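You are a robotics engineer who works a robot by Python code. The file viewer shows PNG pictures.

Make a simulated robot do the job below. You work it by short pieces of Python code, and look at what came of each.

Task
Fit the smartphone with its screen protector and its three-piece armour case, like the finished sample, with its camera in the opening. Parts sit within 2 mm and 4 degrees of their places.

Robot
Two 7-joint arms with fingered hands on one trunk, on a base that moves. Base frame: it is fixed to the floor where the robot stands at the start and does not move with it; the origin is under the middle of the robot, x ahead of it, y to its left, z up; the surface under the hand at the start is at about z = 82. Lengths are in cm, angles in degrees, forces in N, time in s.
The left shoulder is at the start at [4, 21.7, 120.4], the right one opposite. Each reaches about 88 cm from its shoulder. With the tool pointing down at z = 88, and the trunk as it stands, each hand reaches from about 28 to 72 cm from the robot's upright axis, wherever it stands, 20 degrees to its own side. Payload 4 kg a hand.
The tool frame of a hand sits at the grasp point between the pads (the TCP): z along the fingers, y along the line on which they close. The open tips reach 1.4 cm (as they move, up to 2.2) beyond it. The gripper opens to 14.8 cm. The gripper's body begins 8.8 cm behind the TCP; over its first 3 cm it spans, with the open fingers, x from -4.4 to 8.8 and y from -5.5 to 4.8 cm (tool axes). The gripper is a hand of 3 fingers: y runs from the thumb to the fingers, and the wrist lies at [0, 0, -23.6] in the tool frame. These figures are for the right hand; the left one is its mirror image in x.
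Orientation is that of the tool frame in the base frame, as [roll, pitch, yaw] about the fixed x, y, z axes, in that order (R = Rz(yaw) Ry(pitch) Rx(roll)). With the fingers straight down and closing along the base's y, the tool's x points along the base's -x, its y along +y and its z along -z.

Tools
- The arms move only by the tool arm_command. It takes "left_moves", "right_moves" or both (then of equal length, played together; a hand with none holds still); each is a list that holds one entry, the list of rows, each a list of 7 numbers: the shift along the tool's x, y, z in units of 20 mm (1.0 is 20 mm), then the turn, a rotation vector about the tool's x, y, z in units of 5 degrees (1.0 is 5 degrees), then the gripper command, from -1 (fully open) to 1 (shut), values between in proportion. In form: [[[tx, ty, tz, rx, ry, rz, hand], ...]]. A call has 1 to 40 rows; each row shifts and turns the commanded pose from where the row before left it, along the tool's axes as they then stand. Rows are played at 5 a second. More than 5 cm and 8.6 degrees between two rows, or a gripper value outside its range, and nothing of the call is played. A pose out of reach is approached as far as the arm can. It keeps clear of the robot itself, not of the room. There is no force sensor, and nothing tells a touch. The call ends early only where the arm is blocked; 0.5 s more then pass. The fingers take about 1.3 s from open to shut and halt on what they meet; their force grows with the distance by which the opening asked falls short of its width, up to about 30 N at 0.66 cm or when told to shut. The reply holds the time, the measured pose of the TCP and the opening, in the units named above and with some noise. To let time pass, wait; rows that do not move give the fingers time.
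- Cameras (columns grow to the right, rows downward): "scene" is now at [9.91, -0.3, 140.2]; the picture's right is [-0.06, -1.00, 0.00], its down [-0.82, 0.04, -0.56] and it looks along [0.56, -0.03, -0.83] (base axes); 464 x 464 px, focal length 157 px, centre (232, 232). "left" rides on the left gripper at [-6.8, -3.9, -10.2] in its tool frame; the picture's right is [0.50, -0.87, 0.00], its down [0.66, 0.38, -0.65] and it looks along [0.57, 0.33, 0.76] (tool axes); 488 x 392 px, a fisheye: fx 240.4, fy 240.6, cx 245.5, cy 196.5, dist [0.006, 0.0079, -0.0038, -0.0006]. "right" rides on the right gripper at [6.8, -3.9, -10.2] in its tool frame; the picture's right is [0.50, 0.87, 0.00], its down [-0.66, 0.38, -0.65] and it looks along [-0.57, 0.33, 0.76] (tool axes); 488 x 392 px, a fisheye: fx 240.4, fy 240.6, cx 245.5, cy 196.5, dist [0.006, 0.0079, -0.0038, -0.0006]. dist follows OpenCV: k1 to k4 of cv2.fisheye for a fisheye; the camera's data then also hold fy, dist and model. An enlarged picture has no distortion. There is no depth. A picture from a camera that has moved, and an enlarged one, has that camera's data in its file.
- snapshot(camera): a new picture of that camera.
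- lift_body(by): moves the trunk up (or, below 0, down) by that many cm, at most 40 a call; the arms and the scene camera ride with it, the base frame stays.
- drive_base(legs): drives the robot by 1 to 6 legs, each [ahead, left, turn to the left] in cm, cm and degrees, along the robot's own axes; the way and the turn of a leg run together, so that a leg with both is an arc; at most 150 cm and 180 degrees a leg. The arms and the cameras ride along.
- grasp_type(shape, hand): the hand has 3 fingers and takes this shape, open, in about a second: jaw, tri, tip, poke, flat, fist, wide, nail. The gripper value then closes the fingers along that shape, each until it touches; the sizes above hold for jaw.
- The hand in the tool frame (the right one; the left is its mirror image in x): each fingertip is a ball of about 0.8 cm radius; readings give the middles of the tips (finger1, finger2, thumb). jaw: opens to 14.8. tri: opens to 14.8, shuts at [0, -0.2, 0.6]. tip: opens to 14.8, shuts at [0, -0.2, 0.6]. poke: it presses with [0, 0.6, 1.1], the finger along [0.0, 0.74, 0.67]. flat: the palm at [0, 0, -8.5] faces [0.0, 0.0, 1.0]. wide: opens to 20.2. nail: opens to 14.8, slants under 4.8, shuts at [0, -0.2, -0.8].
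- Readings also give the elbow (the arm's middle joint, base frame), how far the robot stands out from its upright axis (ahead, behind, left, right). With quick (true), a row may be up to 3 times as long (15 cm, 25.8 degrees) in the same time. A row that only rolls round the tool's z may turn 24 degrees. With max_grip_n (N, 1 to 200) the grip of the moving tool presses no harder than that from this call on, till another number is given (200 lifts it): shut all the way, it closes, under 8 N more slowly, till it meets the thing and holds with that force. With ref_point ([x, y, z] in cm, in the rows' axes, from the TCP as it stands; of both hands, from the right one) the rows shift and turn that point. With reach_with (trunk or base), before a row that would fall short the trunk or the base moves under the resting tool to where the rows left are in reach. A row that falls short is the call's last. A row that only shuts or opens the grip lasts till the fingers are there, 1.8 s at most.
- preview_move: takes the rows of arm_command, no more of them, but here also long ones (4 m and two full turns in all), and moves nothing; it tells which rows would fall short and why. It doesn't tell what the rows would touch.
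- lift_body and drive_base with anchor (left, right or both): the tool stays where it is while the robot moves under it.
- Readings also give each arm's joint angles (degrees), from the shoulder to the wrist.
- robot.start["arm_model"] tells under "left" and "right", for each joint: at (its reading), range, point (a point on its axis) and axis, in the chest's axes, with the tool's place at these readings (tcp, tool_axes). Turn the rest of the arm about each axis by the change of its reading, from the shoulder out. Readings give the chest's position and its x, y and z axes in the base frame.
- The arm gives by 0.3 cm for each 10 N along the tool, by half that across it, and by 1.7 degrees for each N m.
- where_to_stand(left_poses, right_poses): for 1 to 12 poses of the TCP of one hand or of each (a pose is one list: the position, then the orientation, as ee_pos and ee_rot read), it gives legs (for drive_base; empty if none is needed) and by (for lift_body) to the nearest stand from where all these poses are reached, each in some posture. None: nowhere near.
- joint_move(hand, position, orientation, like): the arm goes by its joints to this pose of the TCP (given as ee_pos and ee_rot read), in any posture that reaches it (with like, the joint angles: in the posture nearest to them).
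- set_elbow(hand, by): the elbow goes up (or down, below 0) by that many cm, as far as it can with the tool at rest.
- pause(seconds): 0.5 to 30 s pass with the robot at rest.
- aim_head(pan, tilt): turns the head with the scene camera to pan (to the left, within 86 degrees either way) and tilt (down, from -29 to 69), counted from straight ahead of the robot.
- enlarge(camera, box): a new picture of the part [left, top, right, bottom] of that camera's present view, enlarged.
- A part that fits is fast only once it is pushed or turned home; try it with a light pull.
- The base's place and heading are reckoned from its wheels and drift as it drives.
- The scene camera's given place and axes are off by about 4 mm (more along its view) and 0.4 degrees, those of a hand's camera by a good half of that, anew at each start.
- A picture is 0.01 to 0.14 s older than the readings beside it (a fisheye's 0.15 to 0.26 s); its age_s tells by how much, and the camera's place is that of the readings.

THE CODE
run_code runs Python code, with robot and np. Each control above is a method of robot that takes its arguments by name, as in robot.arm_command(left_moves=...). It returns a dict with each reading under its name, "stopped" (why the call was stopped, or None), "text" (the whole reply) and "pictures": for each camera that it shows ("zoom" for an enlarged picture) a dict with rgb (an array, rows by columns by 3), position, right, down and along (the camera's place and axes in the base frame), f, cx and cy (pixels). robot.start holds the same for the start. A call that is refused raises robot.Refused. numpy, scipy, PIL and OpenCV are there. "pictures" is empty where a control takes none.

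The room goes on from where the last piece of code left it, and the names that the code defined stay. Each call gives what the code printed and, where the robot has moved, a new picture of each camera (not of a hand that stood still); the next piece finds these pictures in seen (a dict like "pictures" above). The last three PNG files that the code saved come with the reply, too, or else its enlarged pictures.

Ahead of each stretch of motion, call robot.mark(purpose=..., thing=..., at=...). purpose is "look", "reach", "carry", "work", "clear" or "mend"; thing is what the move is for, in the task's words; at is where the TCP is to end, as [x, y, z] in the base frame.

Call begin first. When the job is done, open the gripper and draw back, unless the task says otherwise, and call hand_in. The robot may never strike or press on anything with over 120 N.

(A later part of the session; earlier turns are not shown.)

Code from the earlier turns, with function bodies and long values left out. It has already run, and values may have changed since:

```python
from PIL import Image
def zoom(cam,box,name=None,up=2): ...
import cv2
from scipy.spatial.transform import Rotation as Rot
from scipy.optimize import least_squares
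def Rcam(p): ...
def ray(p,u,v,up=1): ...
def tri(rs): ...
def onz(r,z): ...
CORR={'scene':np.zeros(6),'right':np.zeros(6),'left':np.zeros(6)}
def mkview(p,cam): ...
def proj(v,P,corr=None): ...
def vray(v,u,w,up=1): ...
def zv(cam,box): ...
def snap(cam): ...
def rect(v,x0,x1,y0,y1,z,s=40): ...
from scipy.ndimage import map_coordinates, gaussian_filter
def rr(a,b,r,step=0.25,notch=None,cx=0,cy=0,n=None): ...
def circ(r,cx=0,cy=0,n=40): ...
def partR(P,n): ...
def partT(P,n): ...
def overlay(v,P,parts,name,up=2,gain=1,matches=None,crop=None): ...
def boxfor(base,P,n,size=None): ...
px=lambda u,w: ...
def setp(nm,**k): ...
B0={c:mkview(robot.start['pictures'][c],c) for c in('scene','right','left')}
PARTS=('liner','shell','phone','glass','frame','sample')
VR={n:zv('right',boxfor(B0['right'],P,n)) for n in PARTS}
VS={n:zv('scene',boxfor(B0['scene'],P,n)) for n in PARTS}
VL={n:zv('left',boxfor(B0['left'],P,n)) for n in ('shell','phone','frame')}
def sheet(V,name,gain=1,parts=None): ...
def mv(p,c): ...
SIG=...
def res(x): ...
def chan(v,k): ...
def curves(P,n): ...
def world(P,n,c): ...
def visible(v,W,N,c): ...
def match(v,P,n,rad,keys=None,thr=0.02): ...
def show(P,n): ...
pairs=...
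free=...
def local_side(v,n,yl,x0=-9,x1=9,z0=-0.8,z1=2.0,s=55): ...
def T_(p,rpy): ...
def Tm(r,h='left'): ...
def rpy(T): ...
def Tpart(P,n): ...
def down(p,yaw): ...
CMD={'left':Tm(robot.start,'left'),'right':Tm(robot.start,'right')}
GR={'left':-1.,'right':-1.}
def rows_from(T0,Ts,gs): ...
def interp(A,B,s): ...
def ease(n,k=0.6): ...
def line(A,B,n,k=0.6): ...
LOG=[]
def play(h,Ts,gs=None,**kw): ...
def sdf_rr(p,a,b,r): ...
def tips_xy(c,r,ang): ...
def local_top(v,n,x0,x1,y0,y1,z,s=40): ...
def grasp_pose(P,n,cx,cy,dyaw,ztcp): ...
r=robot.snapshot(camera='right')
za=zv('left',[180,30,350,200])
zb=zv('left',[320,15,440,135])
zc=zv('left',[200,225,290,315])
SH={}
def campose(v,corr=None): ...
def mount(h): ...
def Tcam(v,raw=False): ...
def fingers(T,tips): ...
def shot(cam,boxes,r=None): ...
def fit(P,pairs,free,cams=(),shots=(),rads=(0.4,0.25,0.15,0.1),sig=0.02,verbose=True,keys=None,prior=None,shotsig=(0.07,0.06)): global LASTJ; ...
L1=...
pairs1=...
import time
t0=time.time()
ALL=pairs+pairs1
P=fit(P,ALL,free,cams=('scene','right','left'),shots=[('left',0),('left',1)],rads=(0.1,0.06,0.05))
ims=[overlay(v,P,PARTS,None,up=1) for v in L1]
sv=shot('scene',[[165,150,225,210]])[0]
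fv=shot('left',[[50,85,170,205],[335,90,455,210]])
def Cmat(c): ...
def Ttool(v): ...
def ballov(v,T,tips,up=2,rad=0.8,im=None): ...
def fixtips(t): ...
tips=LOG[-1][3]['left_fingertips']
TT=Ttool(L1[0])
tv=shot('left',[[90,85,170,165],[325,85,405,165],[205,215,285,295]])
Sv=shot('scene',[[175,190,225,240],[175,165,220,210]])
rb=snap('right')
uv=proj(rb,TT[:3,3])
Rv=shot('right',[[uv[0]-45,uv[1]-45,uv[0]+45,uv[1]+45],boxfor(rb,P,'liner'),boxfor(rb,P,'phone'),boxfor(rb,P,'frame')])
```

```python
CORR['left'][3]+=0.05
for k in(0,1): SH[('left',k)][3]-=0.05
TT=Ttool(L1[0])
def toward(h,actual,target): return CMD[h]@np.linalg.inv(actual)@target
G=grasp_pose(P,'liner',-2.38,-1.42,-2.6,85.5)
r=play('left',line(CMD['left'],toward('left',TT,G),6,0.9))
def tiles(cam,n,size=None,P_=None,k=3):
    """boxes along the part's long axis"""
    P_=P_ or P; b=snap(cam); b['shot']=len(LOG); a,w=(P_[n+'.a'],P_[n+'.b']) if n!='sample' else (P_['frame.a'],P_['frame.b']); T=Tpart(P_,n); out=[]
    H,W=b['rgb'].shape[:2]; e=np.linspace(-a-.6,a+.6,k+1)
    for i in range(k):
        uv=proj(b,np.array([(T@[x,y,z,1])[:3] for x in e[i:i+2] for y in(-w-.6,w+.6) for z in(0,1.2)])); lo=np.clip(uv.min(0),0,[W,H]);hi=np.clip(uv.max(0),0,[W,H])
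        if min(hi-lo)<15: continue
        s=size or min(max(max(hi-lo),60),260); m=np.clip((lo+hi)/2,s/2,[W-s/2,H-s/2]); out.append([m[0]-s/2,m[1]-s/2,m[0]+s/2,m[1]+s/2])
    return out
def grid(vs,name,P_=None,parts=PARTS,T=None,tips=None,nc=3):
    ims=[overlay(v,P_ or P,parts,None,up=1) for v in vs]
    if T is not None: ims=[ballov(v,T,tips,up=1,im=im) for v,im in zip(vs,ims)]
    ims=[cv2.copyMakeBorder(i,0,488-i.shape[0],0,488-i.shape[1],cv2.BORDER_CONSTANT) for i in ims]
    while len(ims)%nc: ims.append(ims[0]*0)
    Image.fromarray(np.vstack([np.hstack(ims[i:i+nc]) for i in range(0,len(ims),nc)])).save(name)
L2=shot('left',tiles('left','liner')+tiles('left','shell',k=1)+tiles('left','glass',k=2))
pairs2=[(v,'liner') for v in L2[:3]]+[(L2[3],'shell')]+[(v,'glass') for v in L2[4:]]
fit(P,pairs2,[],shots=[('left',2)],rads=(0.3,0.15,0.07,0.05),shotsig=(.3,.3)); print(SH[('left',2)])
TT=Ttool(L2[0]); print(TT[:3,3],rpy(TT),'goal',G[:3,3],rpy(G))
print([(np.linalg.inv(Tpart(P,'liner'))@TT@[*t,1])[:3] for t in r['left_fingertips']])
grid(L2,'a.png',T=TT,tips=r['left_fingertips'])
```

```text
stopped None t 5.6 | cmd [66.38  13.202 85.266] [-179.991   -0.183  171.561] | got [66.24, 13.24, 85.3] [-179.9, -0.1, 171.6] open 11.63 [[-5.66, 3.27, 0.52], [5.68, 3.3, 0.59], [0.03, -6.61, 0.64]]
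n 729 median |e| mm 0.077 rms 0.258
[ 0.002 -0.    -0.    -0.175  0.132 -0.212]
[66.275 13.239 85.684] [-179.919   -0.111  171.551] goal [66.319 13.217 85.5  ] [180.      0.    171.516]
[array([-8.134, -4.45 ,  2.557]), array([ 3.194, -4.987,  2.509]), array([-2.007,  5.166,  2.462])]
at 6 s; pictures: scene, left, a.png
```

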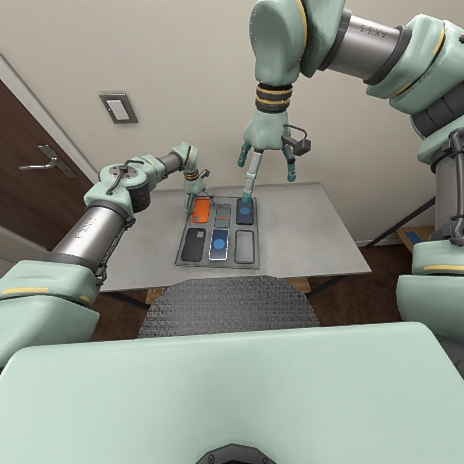

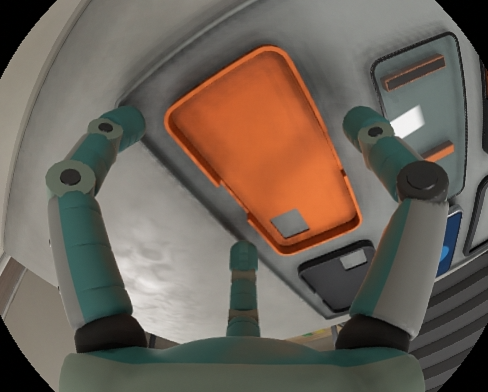

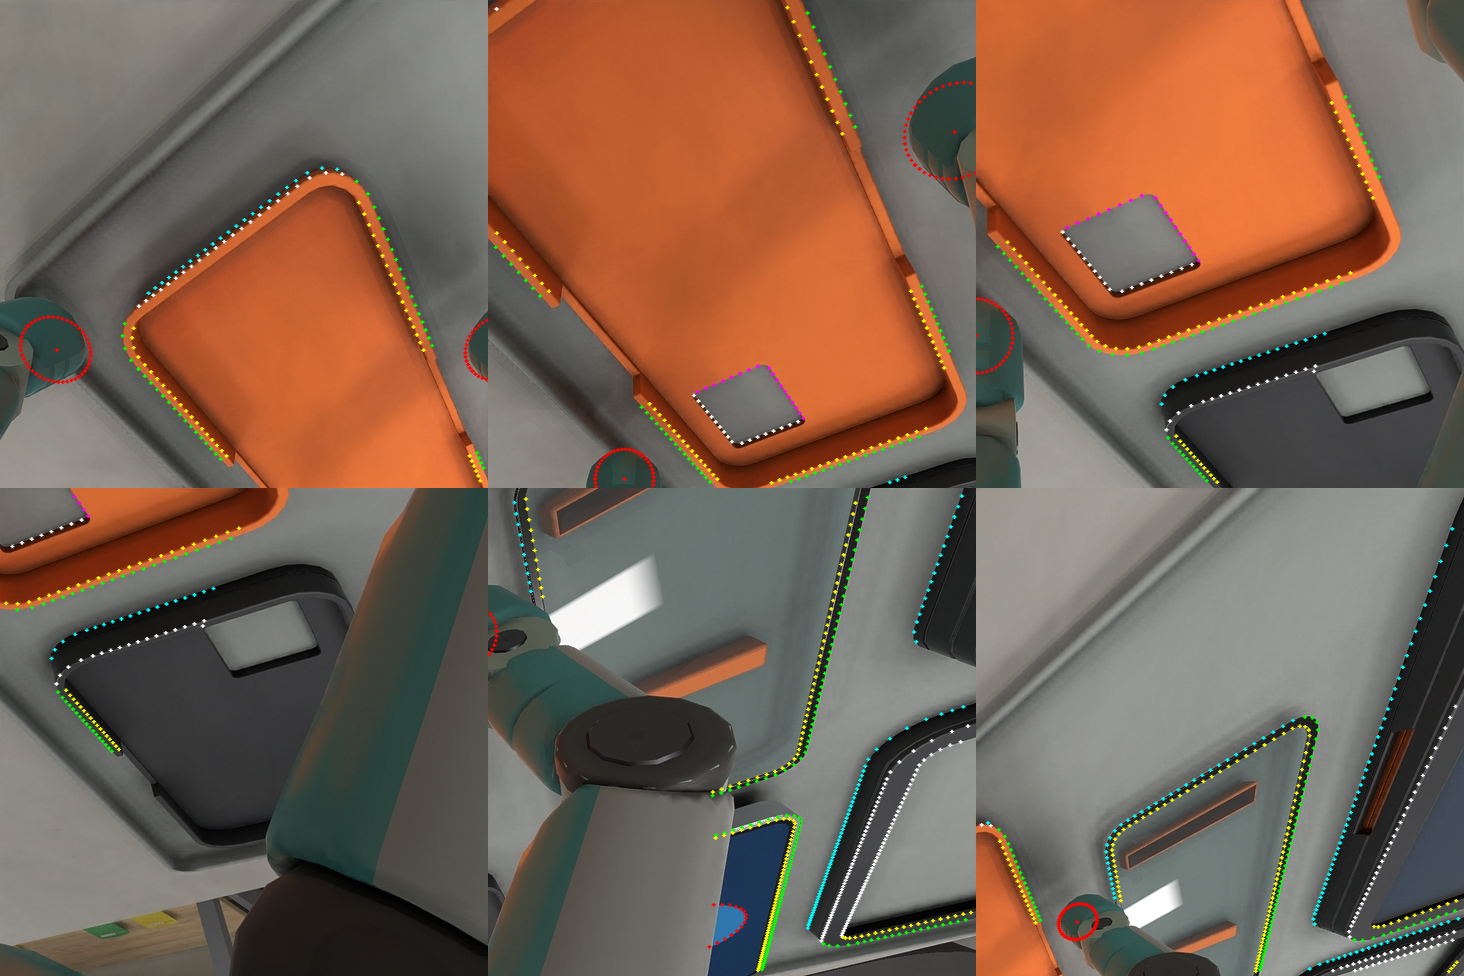

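```python
rs=robot.snapshot(camera='left'); p=rs['pictures']['left']; print(p['position'],p['age_s'],L2[0]['pos'],[v['pos'] for v in L2], seen['left']['position'],seen['left']['age_s'])
L2b=shot('left',tiles('left','liner')+tiles('left','shell',k=1)+tiles('left','glass',k=2))
for v in L2b: v['shot']='2b'
pairs2b=[(v,'liner') for v in L2b[:3]]+[(L2b[3],'shell')]+[(v,'glass') for v in L2b[4:]]
fit(P,pairs2b,[],shots=[('left','2b')],rads=(0.3,0.15,0.07,0.05),shotsig=(.3,.3)); print(SH[('left','2b')])
TT=Ttool(L2b[0]); print(TT[:3,3],rpy(TT))
for v,n in pairs2: 
    pass
for i in range(3):
    SH[('left',2)]=SH[('left',2)].copy(); keep=SH[('left',2)].copy()
    fit(P,[pairs2[i]],[],shots=[('left',2)],rads=(0.15,0.07,0.05),shotsig=(.1,.3)); print(i,Ttool(L2[i])[:3,3]); SH[('left',2)]=keep
```

```text
[72.31  8.28 95.63] 0.226 [72.31  8.28 95.63] [array([72.31,  8.28, 95.63]), array([72.31,  8.28, 95.63]), array([72.31,  8.28, 95.63]), array([72.31,  8.28, 95.63]), array([72.31,  8.28, 95.63]), array([72.31,  8.28, 95.63])] [72.31  8.28 95.63] 0.226
n 716 median |e| mm 0.075 rms 0.26
[ 0.002 -0.001 -0.001 -0.167  0.128 -0.215]
[66.275 13.235 85.686] [-179.956   -0.109  171.555]
n 131 median |e| mm 0.058 rms 0.063
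0 [66.28  13.237 85.678]
n 163 median |e| mm 0.063 rms 0.089
1 [66.28  13.24  85.669]
n 140 median |e| mm 0.064 rms 0.091
2 [66.271 13.242 85.658]
at 6 s; pictures: 090_zoom.png, 091_zoom.png, 092_zoom.png
```

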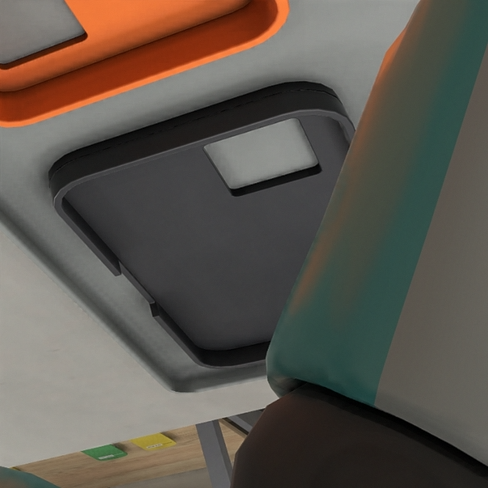

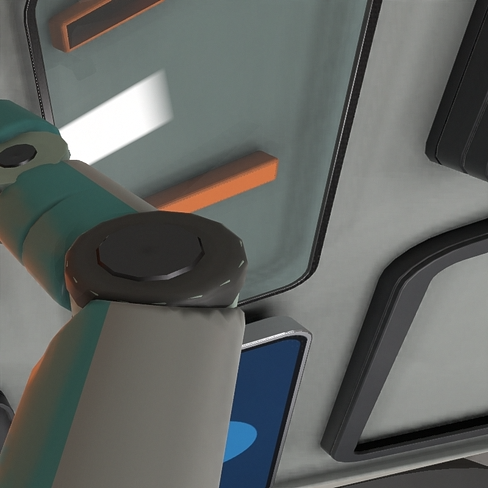

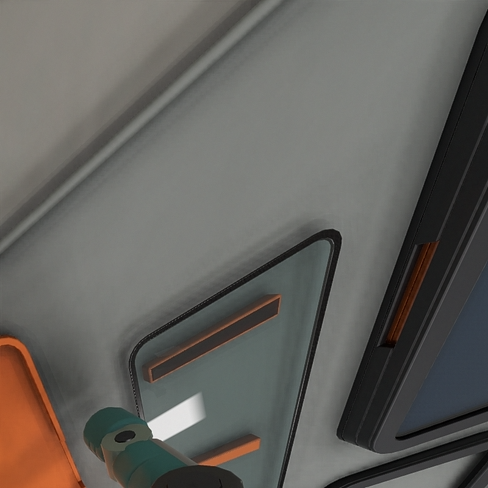

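```python
def rest(s=0.5,h='left'):
    r=robot.pause(seconds=s); LOG.append((h,CMD[h],GR[h],{k:v for k,v in r.items() if k!='pictures'})); print('rest',r['clock'],r[h+'_ee_pos'],r[h+'_ee_rot'],r[h+'_opening'],r[h+'_fingertips'],'right',r['right_ee_pos']); return r
r=rest()
L3=shot('left',tiles('left','liner')+tiles('left','shell',k=1)+tiles('left','glass',k=2)); print(L3[0]['pos'])
pairs3=[(v,'liner') for v in L3[:3]]+[(L3[3],'shell')]+[(v,'glass') for v in L3[4:]]
fit(P,pairs3,[],shots=[('left',3)],rads=(0.3,0.15,0.07,0.05),shotsig=(.3,.3)); print(SH[('left',3)])
TT=Ttool(L3[0]); print(TT[:3,3],rpy(TT))
Image.fromarray(np.zeros((8,8,3),np.uint8)).save('z.png')
```

```text
rest 6.1 [66.26, 13.26, 85.3] [-179.9, -0.1, 171.7] 11.63 [[-5.66, 3.27, 0.52], [5.68, 3.3, 0.59], [0.03, -6.61, 0.64]] right [44.49, -9.22, 115.07]
[72.32  8.29 95.63]
n 724 median |e| mm 0.077 rms 0.241
[ 0.001 -0.001 -0.    -0.13  -0.078 -0.017]
[66.288 13.204 85.399] [-179.97    -0.084  171.535]
at 6 s; pictures: scene, z.png
```

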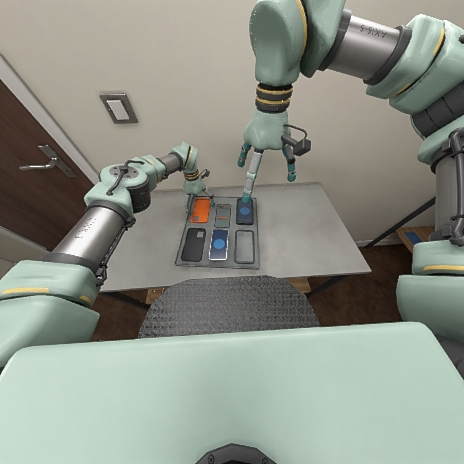

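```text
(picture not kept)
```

```python
def gof(op): return 1-2*op/14.73
G=grasp_pose(P,'liner',-2.40,-1.41,-2.6,84.13)
Tg=toward('left',TT,G)
r=play('left',line(CMD['left'],Tg,4,0.9)+[Tg])
r=play('left',[Tg]*3,[gof(9.8)]*3,max_grip_n=10)
def locate(vs_pairs,P_=None,free=(),rads=(0.3,0.15,0.07,0.05),**kw):
    v=vs_pairs[0][0]; return fit(P_ or P,vs_pairs,list(free),shots=[(v['cam'],v['shot'])],rads=rads,shotsig=kw.pop('shotsig',(.3,.3)),**kw)
def pose6(n): return [n+'.'+k for k in('x','y','z','roll','pitch','yaw')]
P['ontray']=('shell','frame','sample')
for n in PARTS: P.setdefault(n+'.roll',0.); P.setdefault(n+'.pitch',0.)
L4=shot('left',tiles('left','liner')+tiles('left','shell',k=1)+tiles('left','glass',k=2))
pairs4=[(v,'liner') for v in L4[:3]]+[(L4[3],'shell')]+[(v,'glass') for v in L4[4:]]+[(v,'sample') for v in L4[4:]]+[(L4[4],'frame')]
Q=locate(pairs4,free=pose6('liner')); show(Q,'liner')
TT=Ttool(L4[0]); print(TT[:3,3],rpy(TT))
print([(np.linalg.inv(Tpart(Q,'liner'))@TT@[*t,1])[:3] for t in r['left_fingertips']])
tv=shot('left',[[100,80,190,170],[305,80,395,170],[200,195,290,285]])
grid(L4[:3]+tv,'a.png',P_=Q,T=TT,tips=r['left_fingertips'])
```

```text
stopped None t 7.9 | cmd [66.428 13.204 83.996] [179.979  -0.099 171.541] | got [66.26, 13.31, 84.11] [-179.9, -0.1, 171.7] open 11.63 [[-5.66, 3.27, 0.52], [5.68, 3.3, 0.59], [0.03, -6.61, 0.64]]
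stopped None t 9.6 | cmd [66.428 13.204 83.996] [179.979  -0.099 171.541] | got [66.3, 13.29, 84.13] [-179.9, -0.1, 171.7] open 9.07 [[-4.44, 2.77, 0.55], [4.14, 2.41, 0.56], [0.0, -5.75, 0.62]]
n 900 median |e| mm 0.104 rms 0.3
liner {'x': 63.104, 'y': 12.067, 'z': 82.599, 'yaw': 175.78, 'a': 7.651, 'b': 3.85, 'r': 1.199, 't': 0.259, 'h': 1.129, 'n': 2.1, 'f': 0.16, 'hx': 4.996, 'hy': -1.709, 'ha': 1.493, 'hb': 1.194, 'roll': 0.196, 'pitch': 0.254}
[66.35  13.298 84.181] [-179.918   -0.108  171.416]
[array([-7.788, -3.887,  0.998]), array([ 0.794, -4.181,  1.044]), array([-2.713,  4.271,  0.944])]
at 10 s; pictures: scene, left, a.png
```

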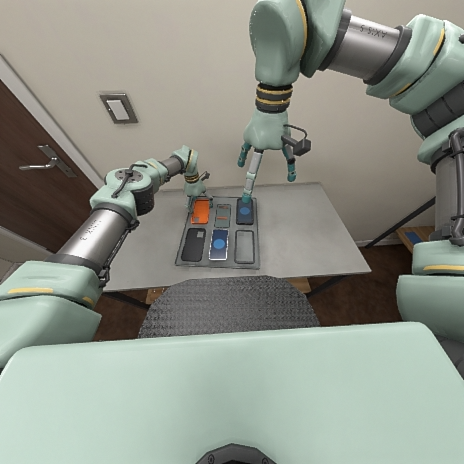

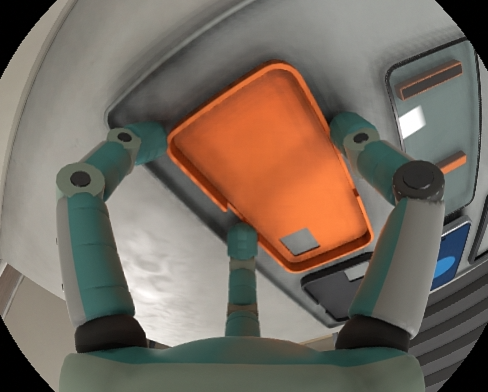

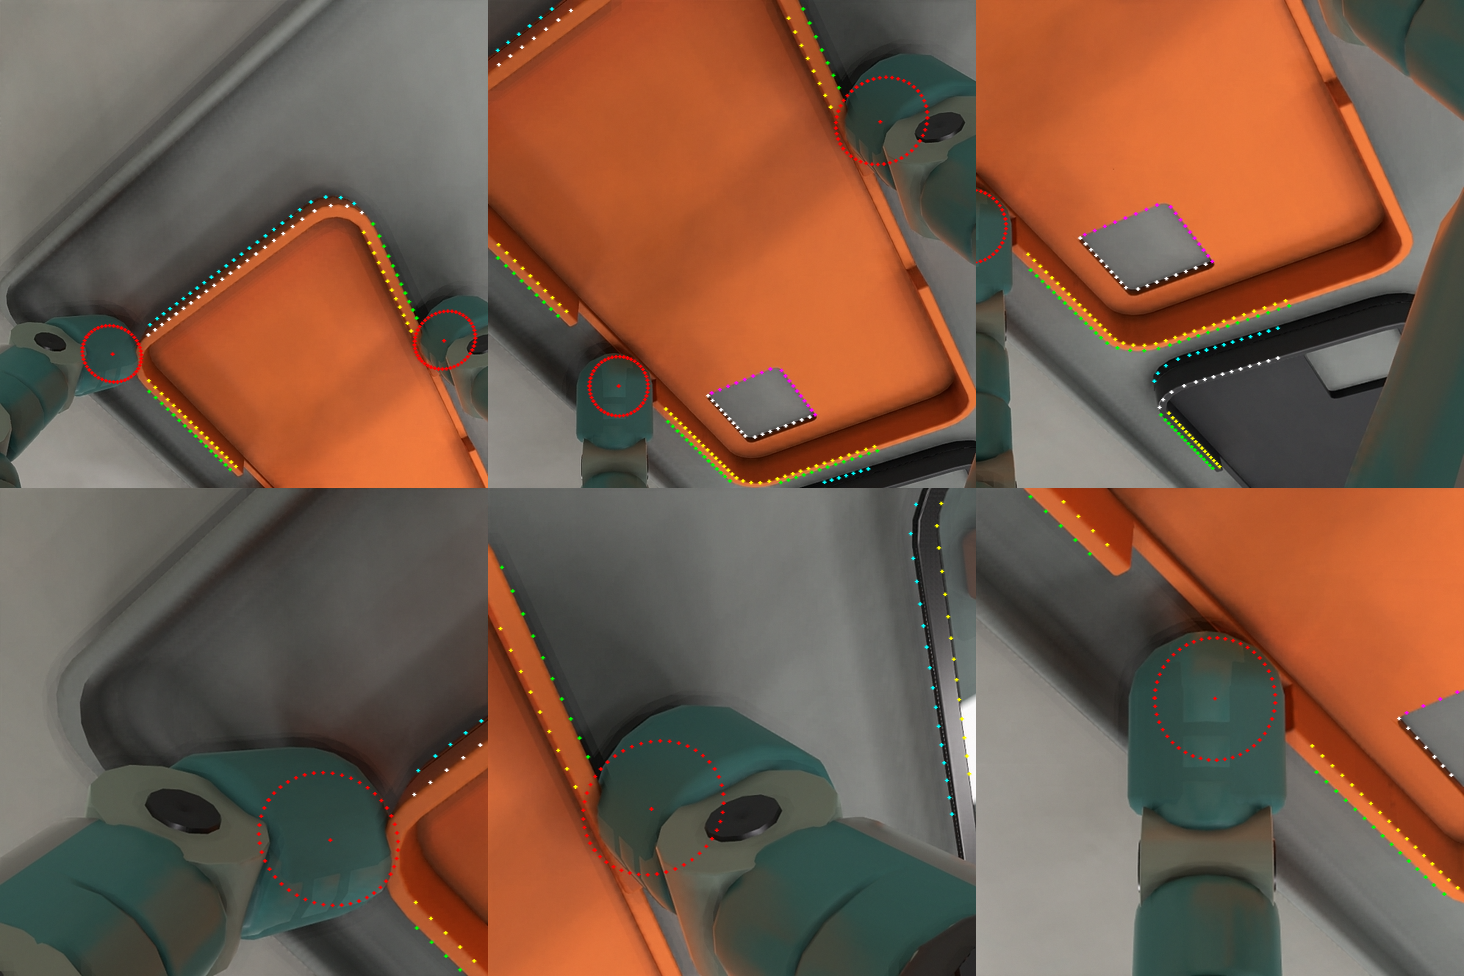

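```python
r=rest()
L5=shot('left',tiles('left','liner',P_=Q)+tiles('left','shell',k=1)+tiles('left','glass',k=2))
pairs5=[(v,'liner') for v in L5[:3]]+[(L5[3],'shell')]+[(v,'glass') for v in L5[4:]]+[(v,'sample') for v in L5[4:]]+[(L5[4],'frame')]
Q=locate(pairs5,Q,free=pose6('liner')); show(Q,'liner')
TT=Ttool(L5[0]); print(TT[:3,3],rpy(TT))
print([(np.linalg.inv(Tpart(Q,'liner'))@TT@[*t,1])[:3] for t in r['left_fingertips']])
tv=shot('left',[[100,80,190,170],[305,80,395,170],[200,195,290,285]])
grid(L5[:3]+tv,'a.png',P_=Q,T=TT,tips=r['left_fingertips'])
rb=snap('right'); Rv=shot('right',[boxfor(rb,Q,'liner',size=80)]); Image.fromarray(ballov(Rv[0],TT,r['left_fingertips'])).save('b.png')
sb=snap('scene'); Sv=shot('scene',[boxfor(sb,Q,'liner',size=45)]); Image.fromarray(ballov(Sv[0],TT,r['left_fingertips'])).save('c.png')
```

```text
rest 10.1 [66.29, 13.28, 84.14] [180.0, -0.1, 171.7] 8.69 [[-4.28, 2.46, 0.63], [4.44, 2.6, 0.57], [-0.04, -5.25, 0.55]] right [44.48, -9.22, 115.07]
n 698 median |e| mm 0.195 rms 0.382
liner {'x': 63.048, 'y': 11.865, 'z': 83.22, 'yaw': 178.816, 'a': 7.651, 'b': 3.85, 'r': 1.199, 't': 0.259, 'h': 1.129, 'n': 2.1, 'f': 0.16, 'hx': 4.996, 'hy': -1.709, 'ha': 1.493, 'hb': 1.194, 'roll': 2.816, 'pitch': 2.547}
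[66.373 13.28  84.182] [-179.93    -0.079  171.398]
[array([-7.863, -3.367,  0.14 ]), array([ 0.755, -4.608,  0.657]), array([-2.672,  3.738,  0.117])]
at 10 s; pictures: scene, left, a.png, b.png, c.png
```

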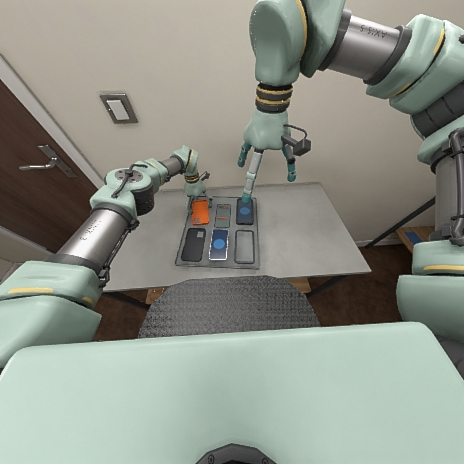

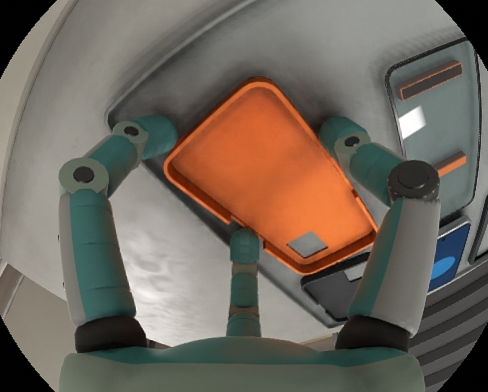

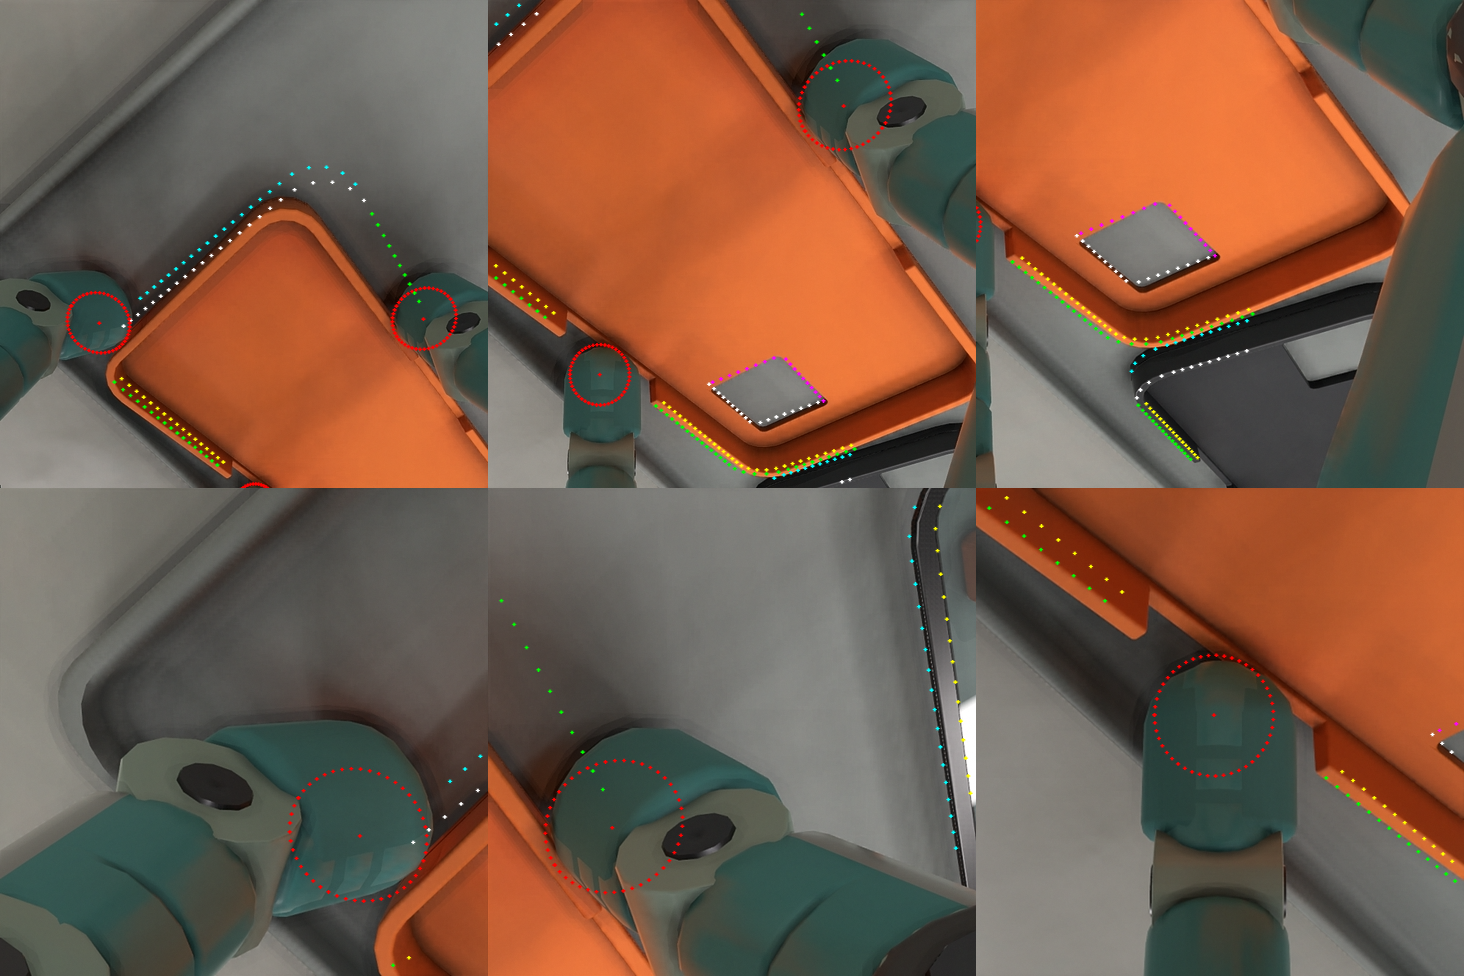

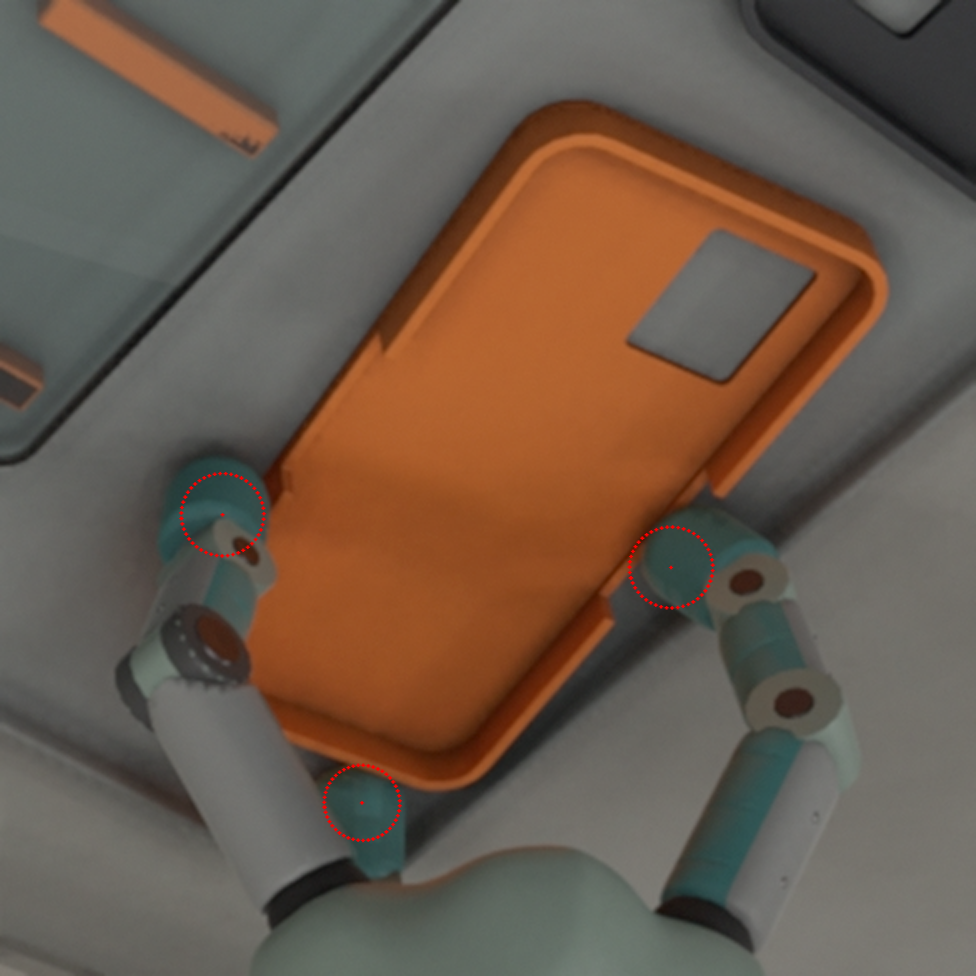

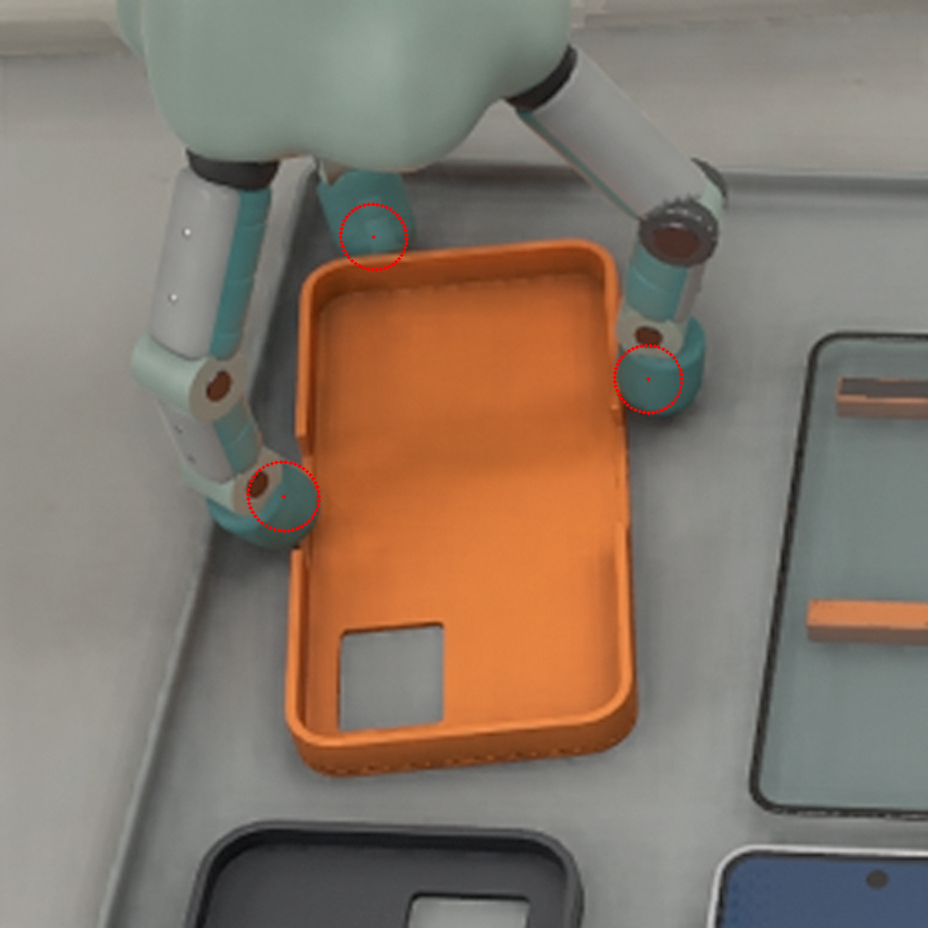

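```python
Q=dict(P); 
c=[onz(vray(Sv[0],u,w,2),82.59+0.2) for u,w in((340,630),(445,624))]; print(c)
d=c[0]-c[1]; yaw=np.degrees(np.arctan2(d[1],d[0]))+90; print(yaw)
Q['liner.yaw']=yaw; m=(c[0]+c[1])/2-Rot.from_euler('z',yaw,degrees=True).apply([P['liner.hx']-P['liner.ha'],P['liner.hy'],0]); Q['liner.x'],Q['liner.y']=m[:2]; print(m)
Q=locate(pairs5,Q,free=['liner.x','liner.y','liner.yaw'],rads=(0.5,0.3,0.15)); 
Q=locate(pairs5,Q,free=pose6('liner'),rads=(0.15,0.07,0.05)); show(Q,'liner')
TT=Ttool(L5[0]); print(TT[:3,3],rpy(TT))
tl=[(np.linalg.inv(Tpart(Q,'liner'))@TT@[*t,1])[:3] for t in r['left_fingertips']]; print(tl,[sdf_rr(t[:2],7.65,3.85,1.2) for t in tl])
grid(L5[:3]+Rv+Sv,'a.png',P_=Q,T=TT,tips=r['left_fingertips'])
print(r['text'])
```

```text
[array([58.914, 15.077, 82.79 ]), array([58.955, 12.671, 82.79 ])]
180.9859918292721
[62.467 12.226 82.79 ]
n 910 median |e| mm 0.163 rms 0.406
n 892 median |e| mm 0.114 rms 0.308
liner {'x': 62.612, 'y': 12.399, 'z': 82.584, 'yaw': 183.282, 'a': 7.651, 'b': 3.85, 'r': 1.199, 't': 0.259, 'h': 1.129, 'n': 2.1, 'f': 0.16, 'hx': 4.996, 'hy': -1.709, 'ha': 1.493, 'hb': 1.194, 'roll': 0.512, 'pitch': 0.092}
[66.372 13.28  84.176] [-179.911   -0.077  171.399]
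[array([-8.499, -2.181,  0.958]), array([ 0.005, -4.113,  1.06 ]), array([-2.763,  4.491,  1.005])] [np.float64(0.8492009409896417), np.float64(0.2630981382752833), np.float64(0.641007469546371)]
clock: 10.1
left_ee_pos: [66.29, 13.28, 84.14]
left_ee_rot: [180.0, -0.1, 171.7]
left_opening: 8.69
left_shape: jaw
left_fingertips: [[-4.28, 2.46, 0.63], [4.44, 2.6, 0.57], [-0.04, -5.25, 0.55]]
left_joint angles: [82.9, 5.4, -108.0, 31.5, -103.4, 88.2, -98.8]
left_elbow: [40.27, 21.88, 114.9]
right_ee_pos: [44.48, -9.22, 115.07]
right_ee_rot: [180.0, -0.1, 179.8]
right_opening: 14.79
right_shape: jaw
right_fingertips: [[7.12, 4.1, 0.66], [-7.12, 4.1, 0.6], [-0.04, -8.22, 0.6]]
right_joint angles: [111.2, 26.6, -84.7, 102.4, -111.5, 124.2, 125.3]
right_elbow: [35.74, -35.29, 132.71]
trunk travel left (down, up): [-37.5, 13.1]
robot x, y, heading: [0.39, -0.19, -0.1]
stands out: [75.1, 27.6, 29.7, 41.6]
chest position: [0.57, -0.0, 120.37]
chest axes: [[1.0, 0.0, -0.0053], [0.0, 1.0, 0.0003], [0.0053, -0.0003, 1.0]]
head pan, tilt: [-3.2, 55.3]
at 10 s; pictures: a.png
```

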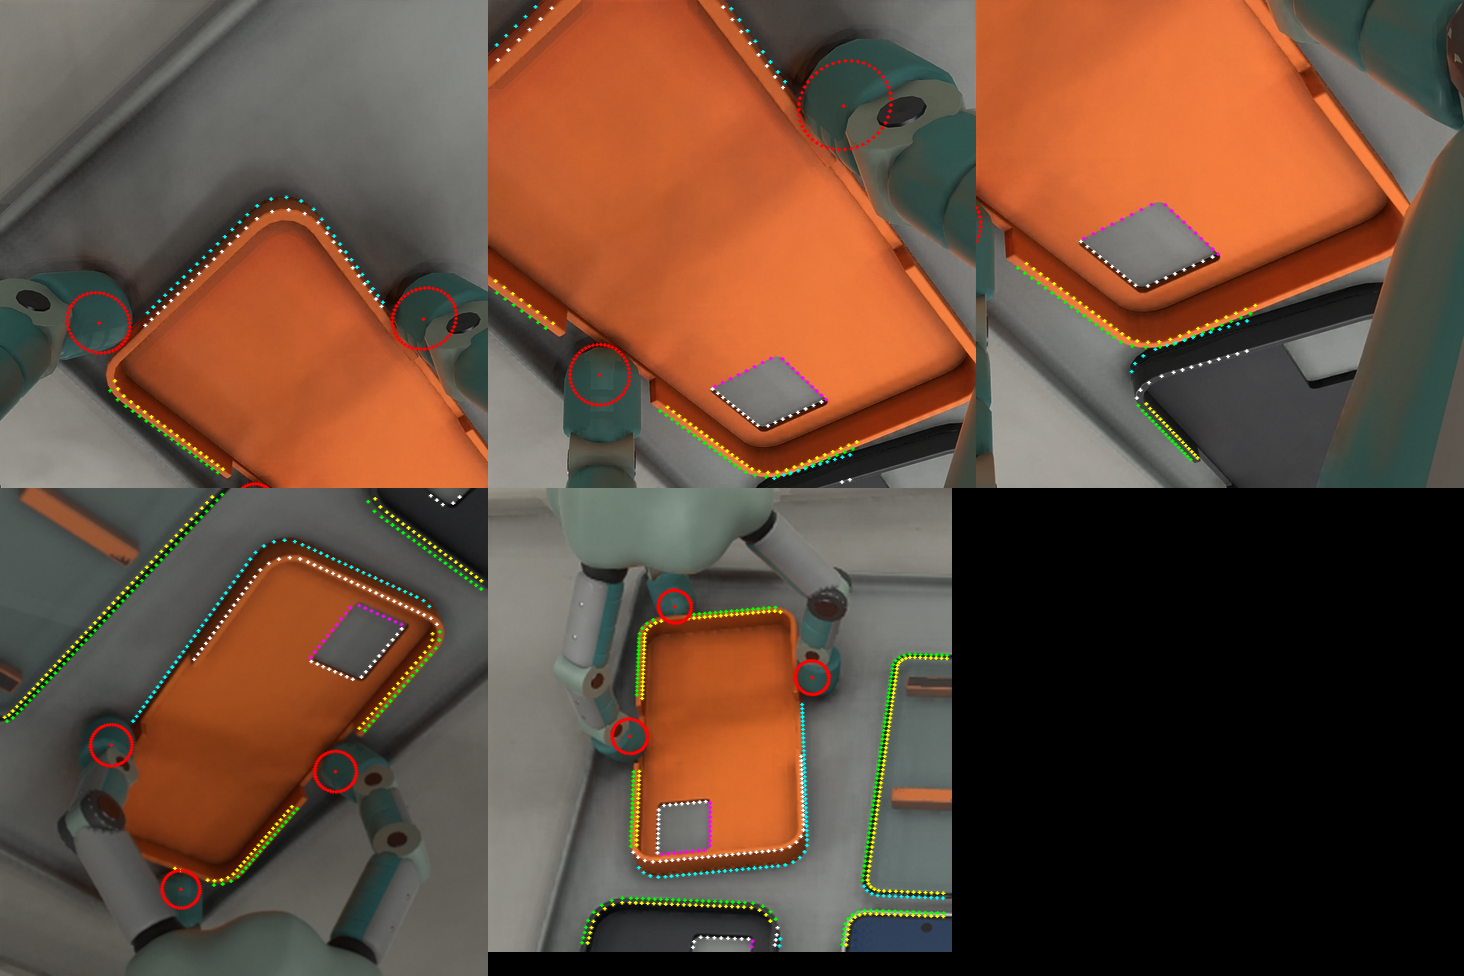

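```python
r=rest(1.5)
L6=shot('left',tiles('left','liner',P_=Q)+tiles('left','shell',k=1)+tiles('left','glass',k=2))
pairs6=[(v,'liner') for v in L6[:3]]+[(L6[3],'shell')]+[(v,'glass') for v in L6[4:]]+[(v,'sample') for v in L6[4:]]+[(L6[4],'frame')]
Q6=locate(pairs6,Q,free=pose6('liner')); show(Q6,'liner')
TT=Ttool(L6[0]); print(TT[:3,3],rpy(TT))
tl=[(np.linalg.inv(Tpart(Q6,'liner'))@TT@[*t,1])[:3] for t in r['left_fingertips']]; print(tl,[sdf_rr(t[:2],7.65,3.85,1.2) for t in tl])
tv=shot('left',[[110,90,200,180],[300,90,390,180],[205,205,285,285]])
Image.fromarray(np.hstack([np.clip((v['rgb']/255.)**0.6*255,0,255).astype(np.uint8) for v in tv])).save('a.png')
rb=snap('right'); uv=proj(rb,(TT@[*r['left_fingertips'][1],1])[:3]); v=shot('right',[[uv[0]-15,uv[1]-15,uv[0]+20,uv[1]+20]])[0]
Image.fromarray(np.clip((cv2.resize(v['rgb'],None,fx=2,fy=2)/255.)**0.6*255,0,255).astype(np.uint8)).save('b.png')
```

```text
rest 11.6 [66.3, 13.28, 84.13] [180.0, -0.1, 171.7] 8.7 [[-4.28, 2.46, 0.63], [4.44, 2.6, 0.57], [-0.04, -5.25, 0.55]] right [44.48, -9.23, 115.07]
n 878 median |e| mm 0.119 rms 0.31
liner {'x': 62.629, 'y': 12.403, 'z': 82.592, 'yaw': 183.395, 'a': 7.651, 'b': 3.85, 'r': 1.199, 't': 0.259, 'h': 1.129, 'n': 2.1, 'f': 0.16, 'hx': 4.996, 'hy': -1.709, 'ha': 1.493, 'hb': 1.194, 'roll': 0.563, 'pitch': 0.084}
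[66.369 13.277 84.181] [-179.927   -0.093  171.408]
[array([-8.483, -2.159,  0.958]), array([ 0.018, -4.106,  1.063]), array([-2.734,  4.503,  0.997])] [np.float64(0.8327261552114236), np.float64(0.2561610654690256), np.float64(0.6528739173743461)]
at 12 s; pictures: scene, a.png, b.png
```

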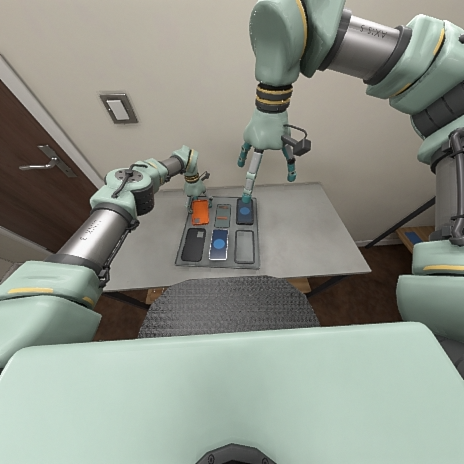

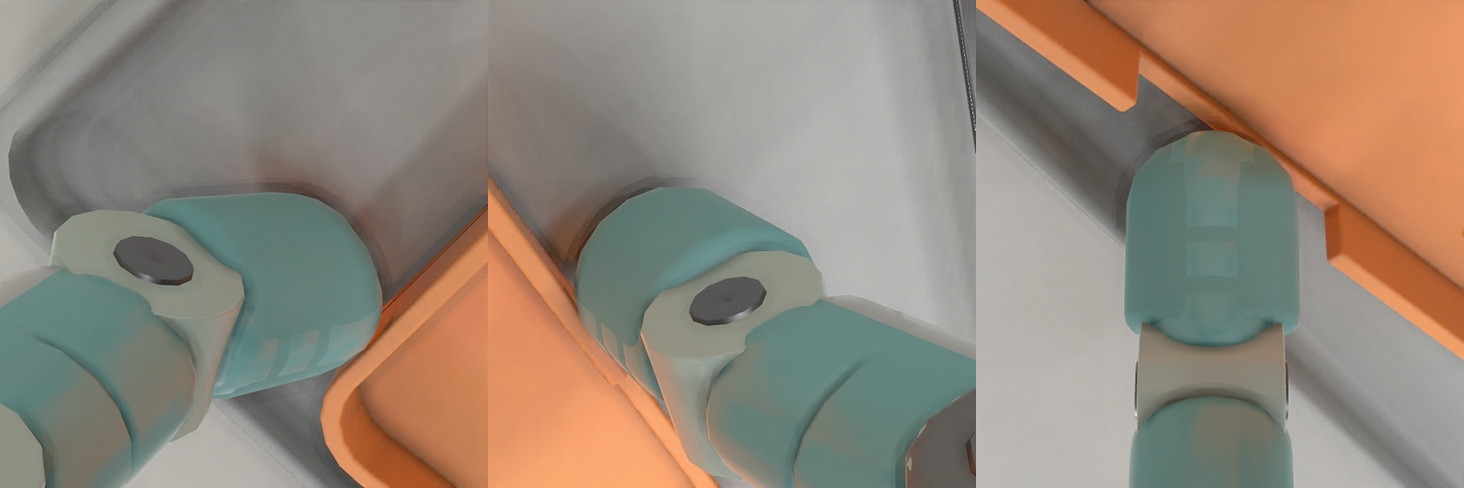

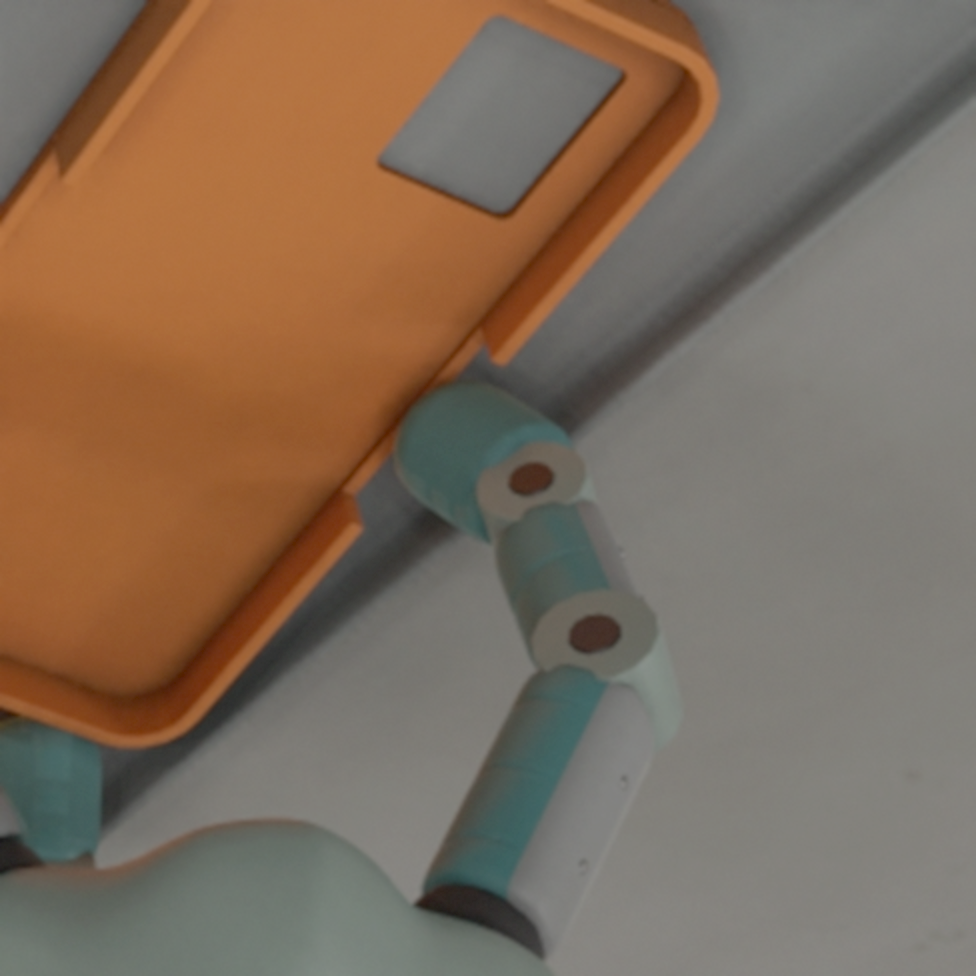

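```python
tips=r['left_fingertips']
sb=snap('scene'); 
def around(cam,b,p,s):
    uv=proj(b,p); return shot(cam,[[uv[0]-s,uv[1]-s,uv[0]+s,uv[1]+s]])[0]
Rl=shot('right',[boxfor(rb,Q6,'liner',size=90)])[0]; Sl=shot('scene',[boxfor(sb,Q6,'liner',size=50)])[0]
fit(Q6,[(Rl,'liner'),(Rl,'glass')],[],shots=[('right',len(LOG))],rads=(0.2,0.1,0.06),shotsig=(.07,.15)); fit(Q6,[(Sl,'liner'),(Sl,'glass')],[],shots=[('scene',len(LOG))],rads=(0.2,0.1,0.06),shotsig=(.07,.15))
views=[(tv[0],0),(tv[1],2),(tv[2],1),(Rl,2),(Rl,1),(Sl,2),(Sl,1)]
g=np.mgrid[-1.5:2.5:0.04,-1.5:1.5:0.04,-1.3:1.6:0.04]; X=g.reshape(3,-1).T; keep=np.ones(len(X),bool)
for v,i in views:
    im=cv2.GaussianBlur(v['rgb'],(0,0),1).astype(float); fg=((im[...,1]-im[...,0])/(im[...,1]+5)>0.07)
    fg=cv2.morphologyEx(fg.astype(np.uint8),cv2.MORPH_CLOSE,np.ones((5,5),np.uint8))
    from scipy.ndimage import binary_fill_holes; fg=binary_fill_holes(fg)
    t=np.array(tips[i]); e=np.r_[t[:2]/np.hypot(*t[:2]),0]; f=np.array([-e[1],e[0],0])
    for sg in(1,-1):
        Wt=t+X[:,:1]*e+sg*X[:,1:2]*f+X[:,2:]*[0,0,-1]; uv=proj(v,Wt@TT[:3,:3].T+TT[:3,3])
        ok=map_coordinates(fg.astype(float),[uv[:,1],uv[:,0]],order=0,cval=1)>0.5; keep&=ok|(X[:,2]>0.9)
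K=keep.reshape(g.shape[1:])
for z in np.arange(-1.0,0.95,0.12):
    k=int(round((z+1.3)/0.04)); s=K[:,:,k]
    if s.any():
        rs=g[0][:,:,k][s]; ts=g[1][:,:,k][s]; d=-0.5*rs+0.866*ts; d2=-0.866*rs+0.5*ts; d3=0.5*rs+0.866*ts
        print(f'z {z:5.2f} radial {rs.min():5.2f} {rs.max():5.2f} tang {ts.max():.2f} reach@60 {d.max():.2f} @30 {d2.max():.2f} out@60 {d3.max():.2f}')
Image.fromarray(np.kron(np.hstack([K.any(1).T[::-1],K.any(0).T[::-1]]).astype(np.uint8)*255,np.ones((4,4),np.uint8))).save('a.png')
```

```text
n 339 median |e| mm 0.119 rms 0.251
n 416 median |e| mm 0.135 rms 0.232
z -1.00 radial  0.34  0.78 tang 0.10 reach@60 -0.15 @30 -0.28 out@60 0.46
z -0.88 radial  0.26  0.90 tang 0.34 reach@60 0.08 @30 -0.19 out@60 0.58
z -0.76 radial  0.06  0.98 tang 0.50 reach@60 0.30 @30 0.02 out@60 0.74
z -0.64 radial -0.02  1.06 tang 0.58 reach@60 0.36 @30 0.09 out@60 0.79
z -0.52 radial -0.18  1.18 tang 0.58 reach@60 0.47 @30 0.27 out@60 0.84
z -0.40 radial -0.30  1.18 tang 0.58 reach@60 0.51 @30 0.34 out@60 0.82
z -0.28 radial -0.46  1.30 tang 0.54 reach@60 0.56 @30 0.47 out@60 0.77
z -0.16 radial -0.58  1.30 tang 0.46 reach@60 0.52 @30 0.57 out@60 0.70
z -0.04 radial -0.42  1.22 tang 0.38 reach@60 0.36 @30 0.40 out@60 0.63
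z  0.08 radial -0.50  1.06 tang 0.26 reach@60 0.37 @30 0.47 out@60 0.55
z  0.20 radial -0.58  0.54 tang 0.14 reach@60 0.32 @30 0.51 out@60 0.29
z  0.32 radial -0.58  0.06 tang 0.06 reach@60 0.31 @30 0.51 out@60 0.05
z  0.92 radial -1.50  2.46 tang 1.46 reach@60 2.01 @30 2.03 out@60 2.49
at 12 s; pictures: a.png
```

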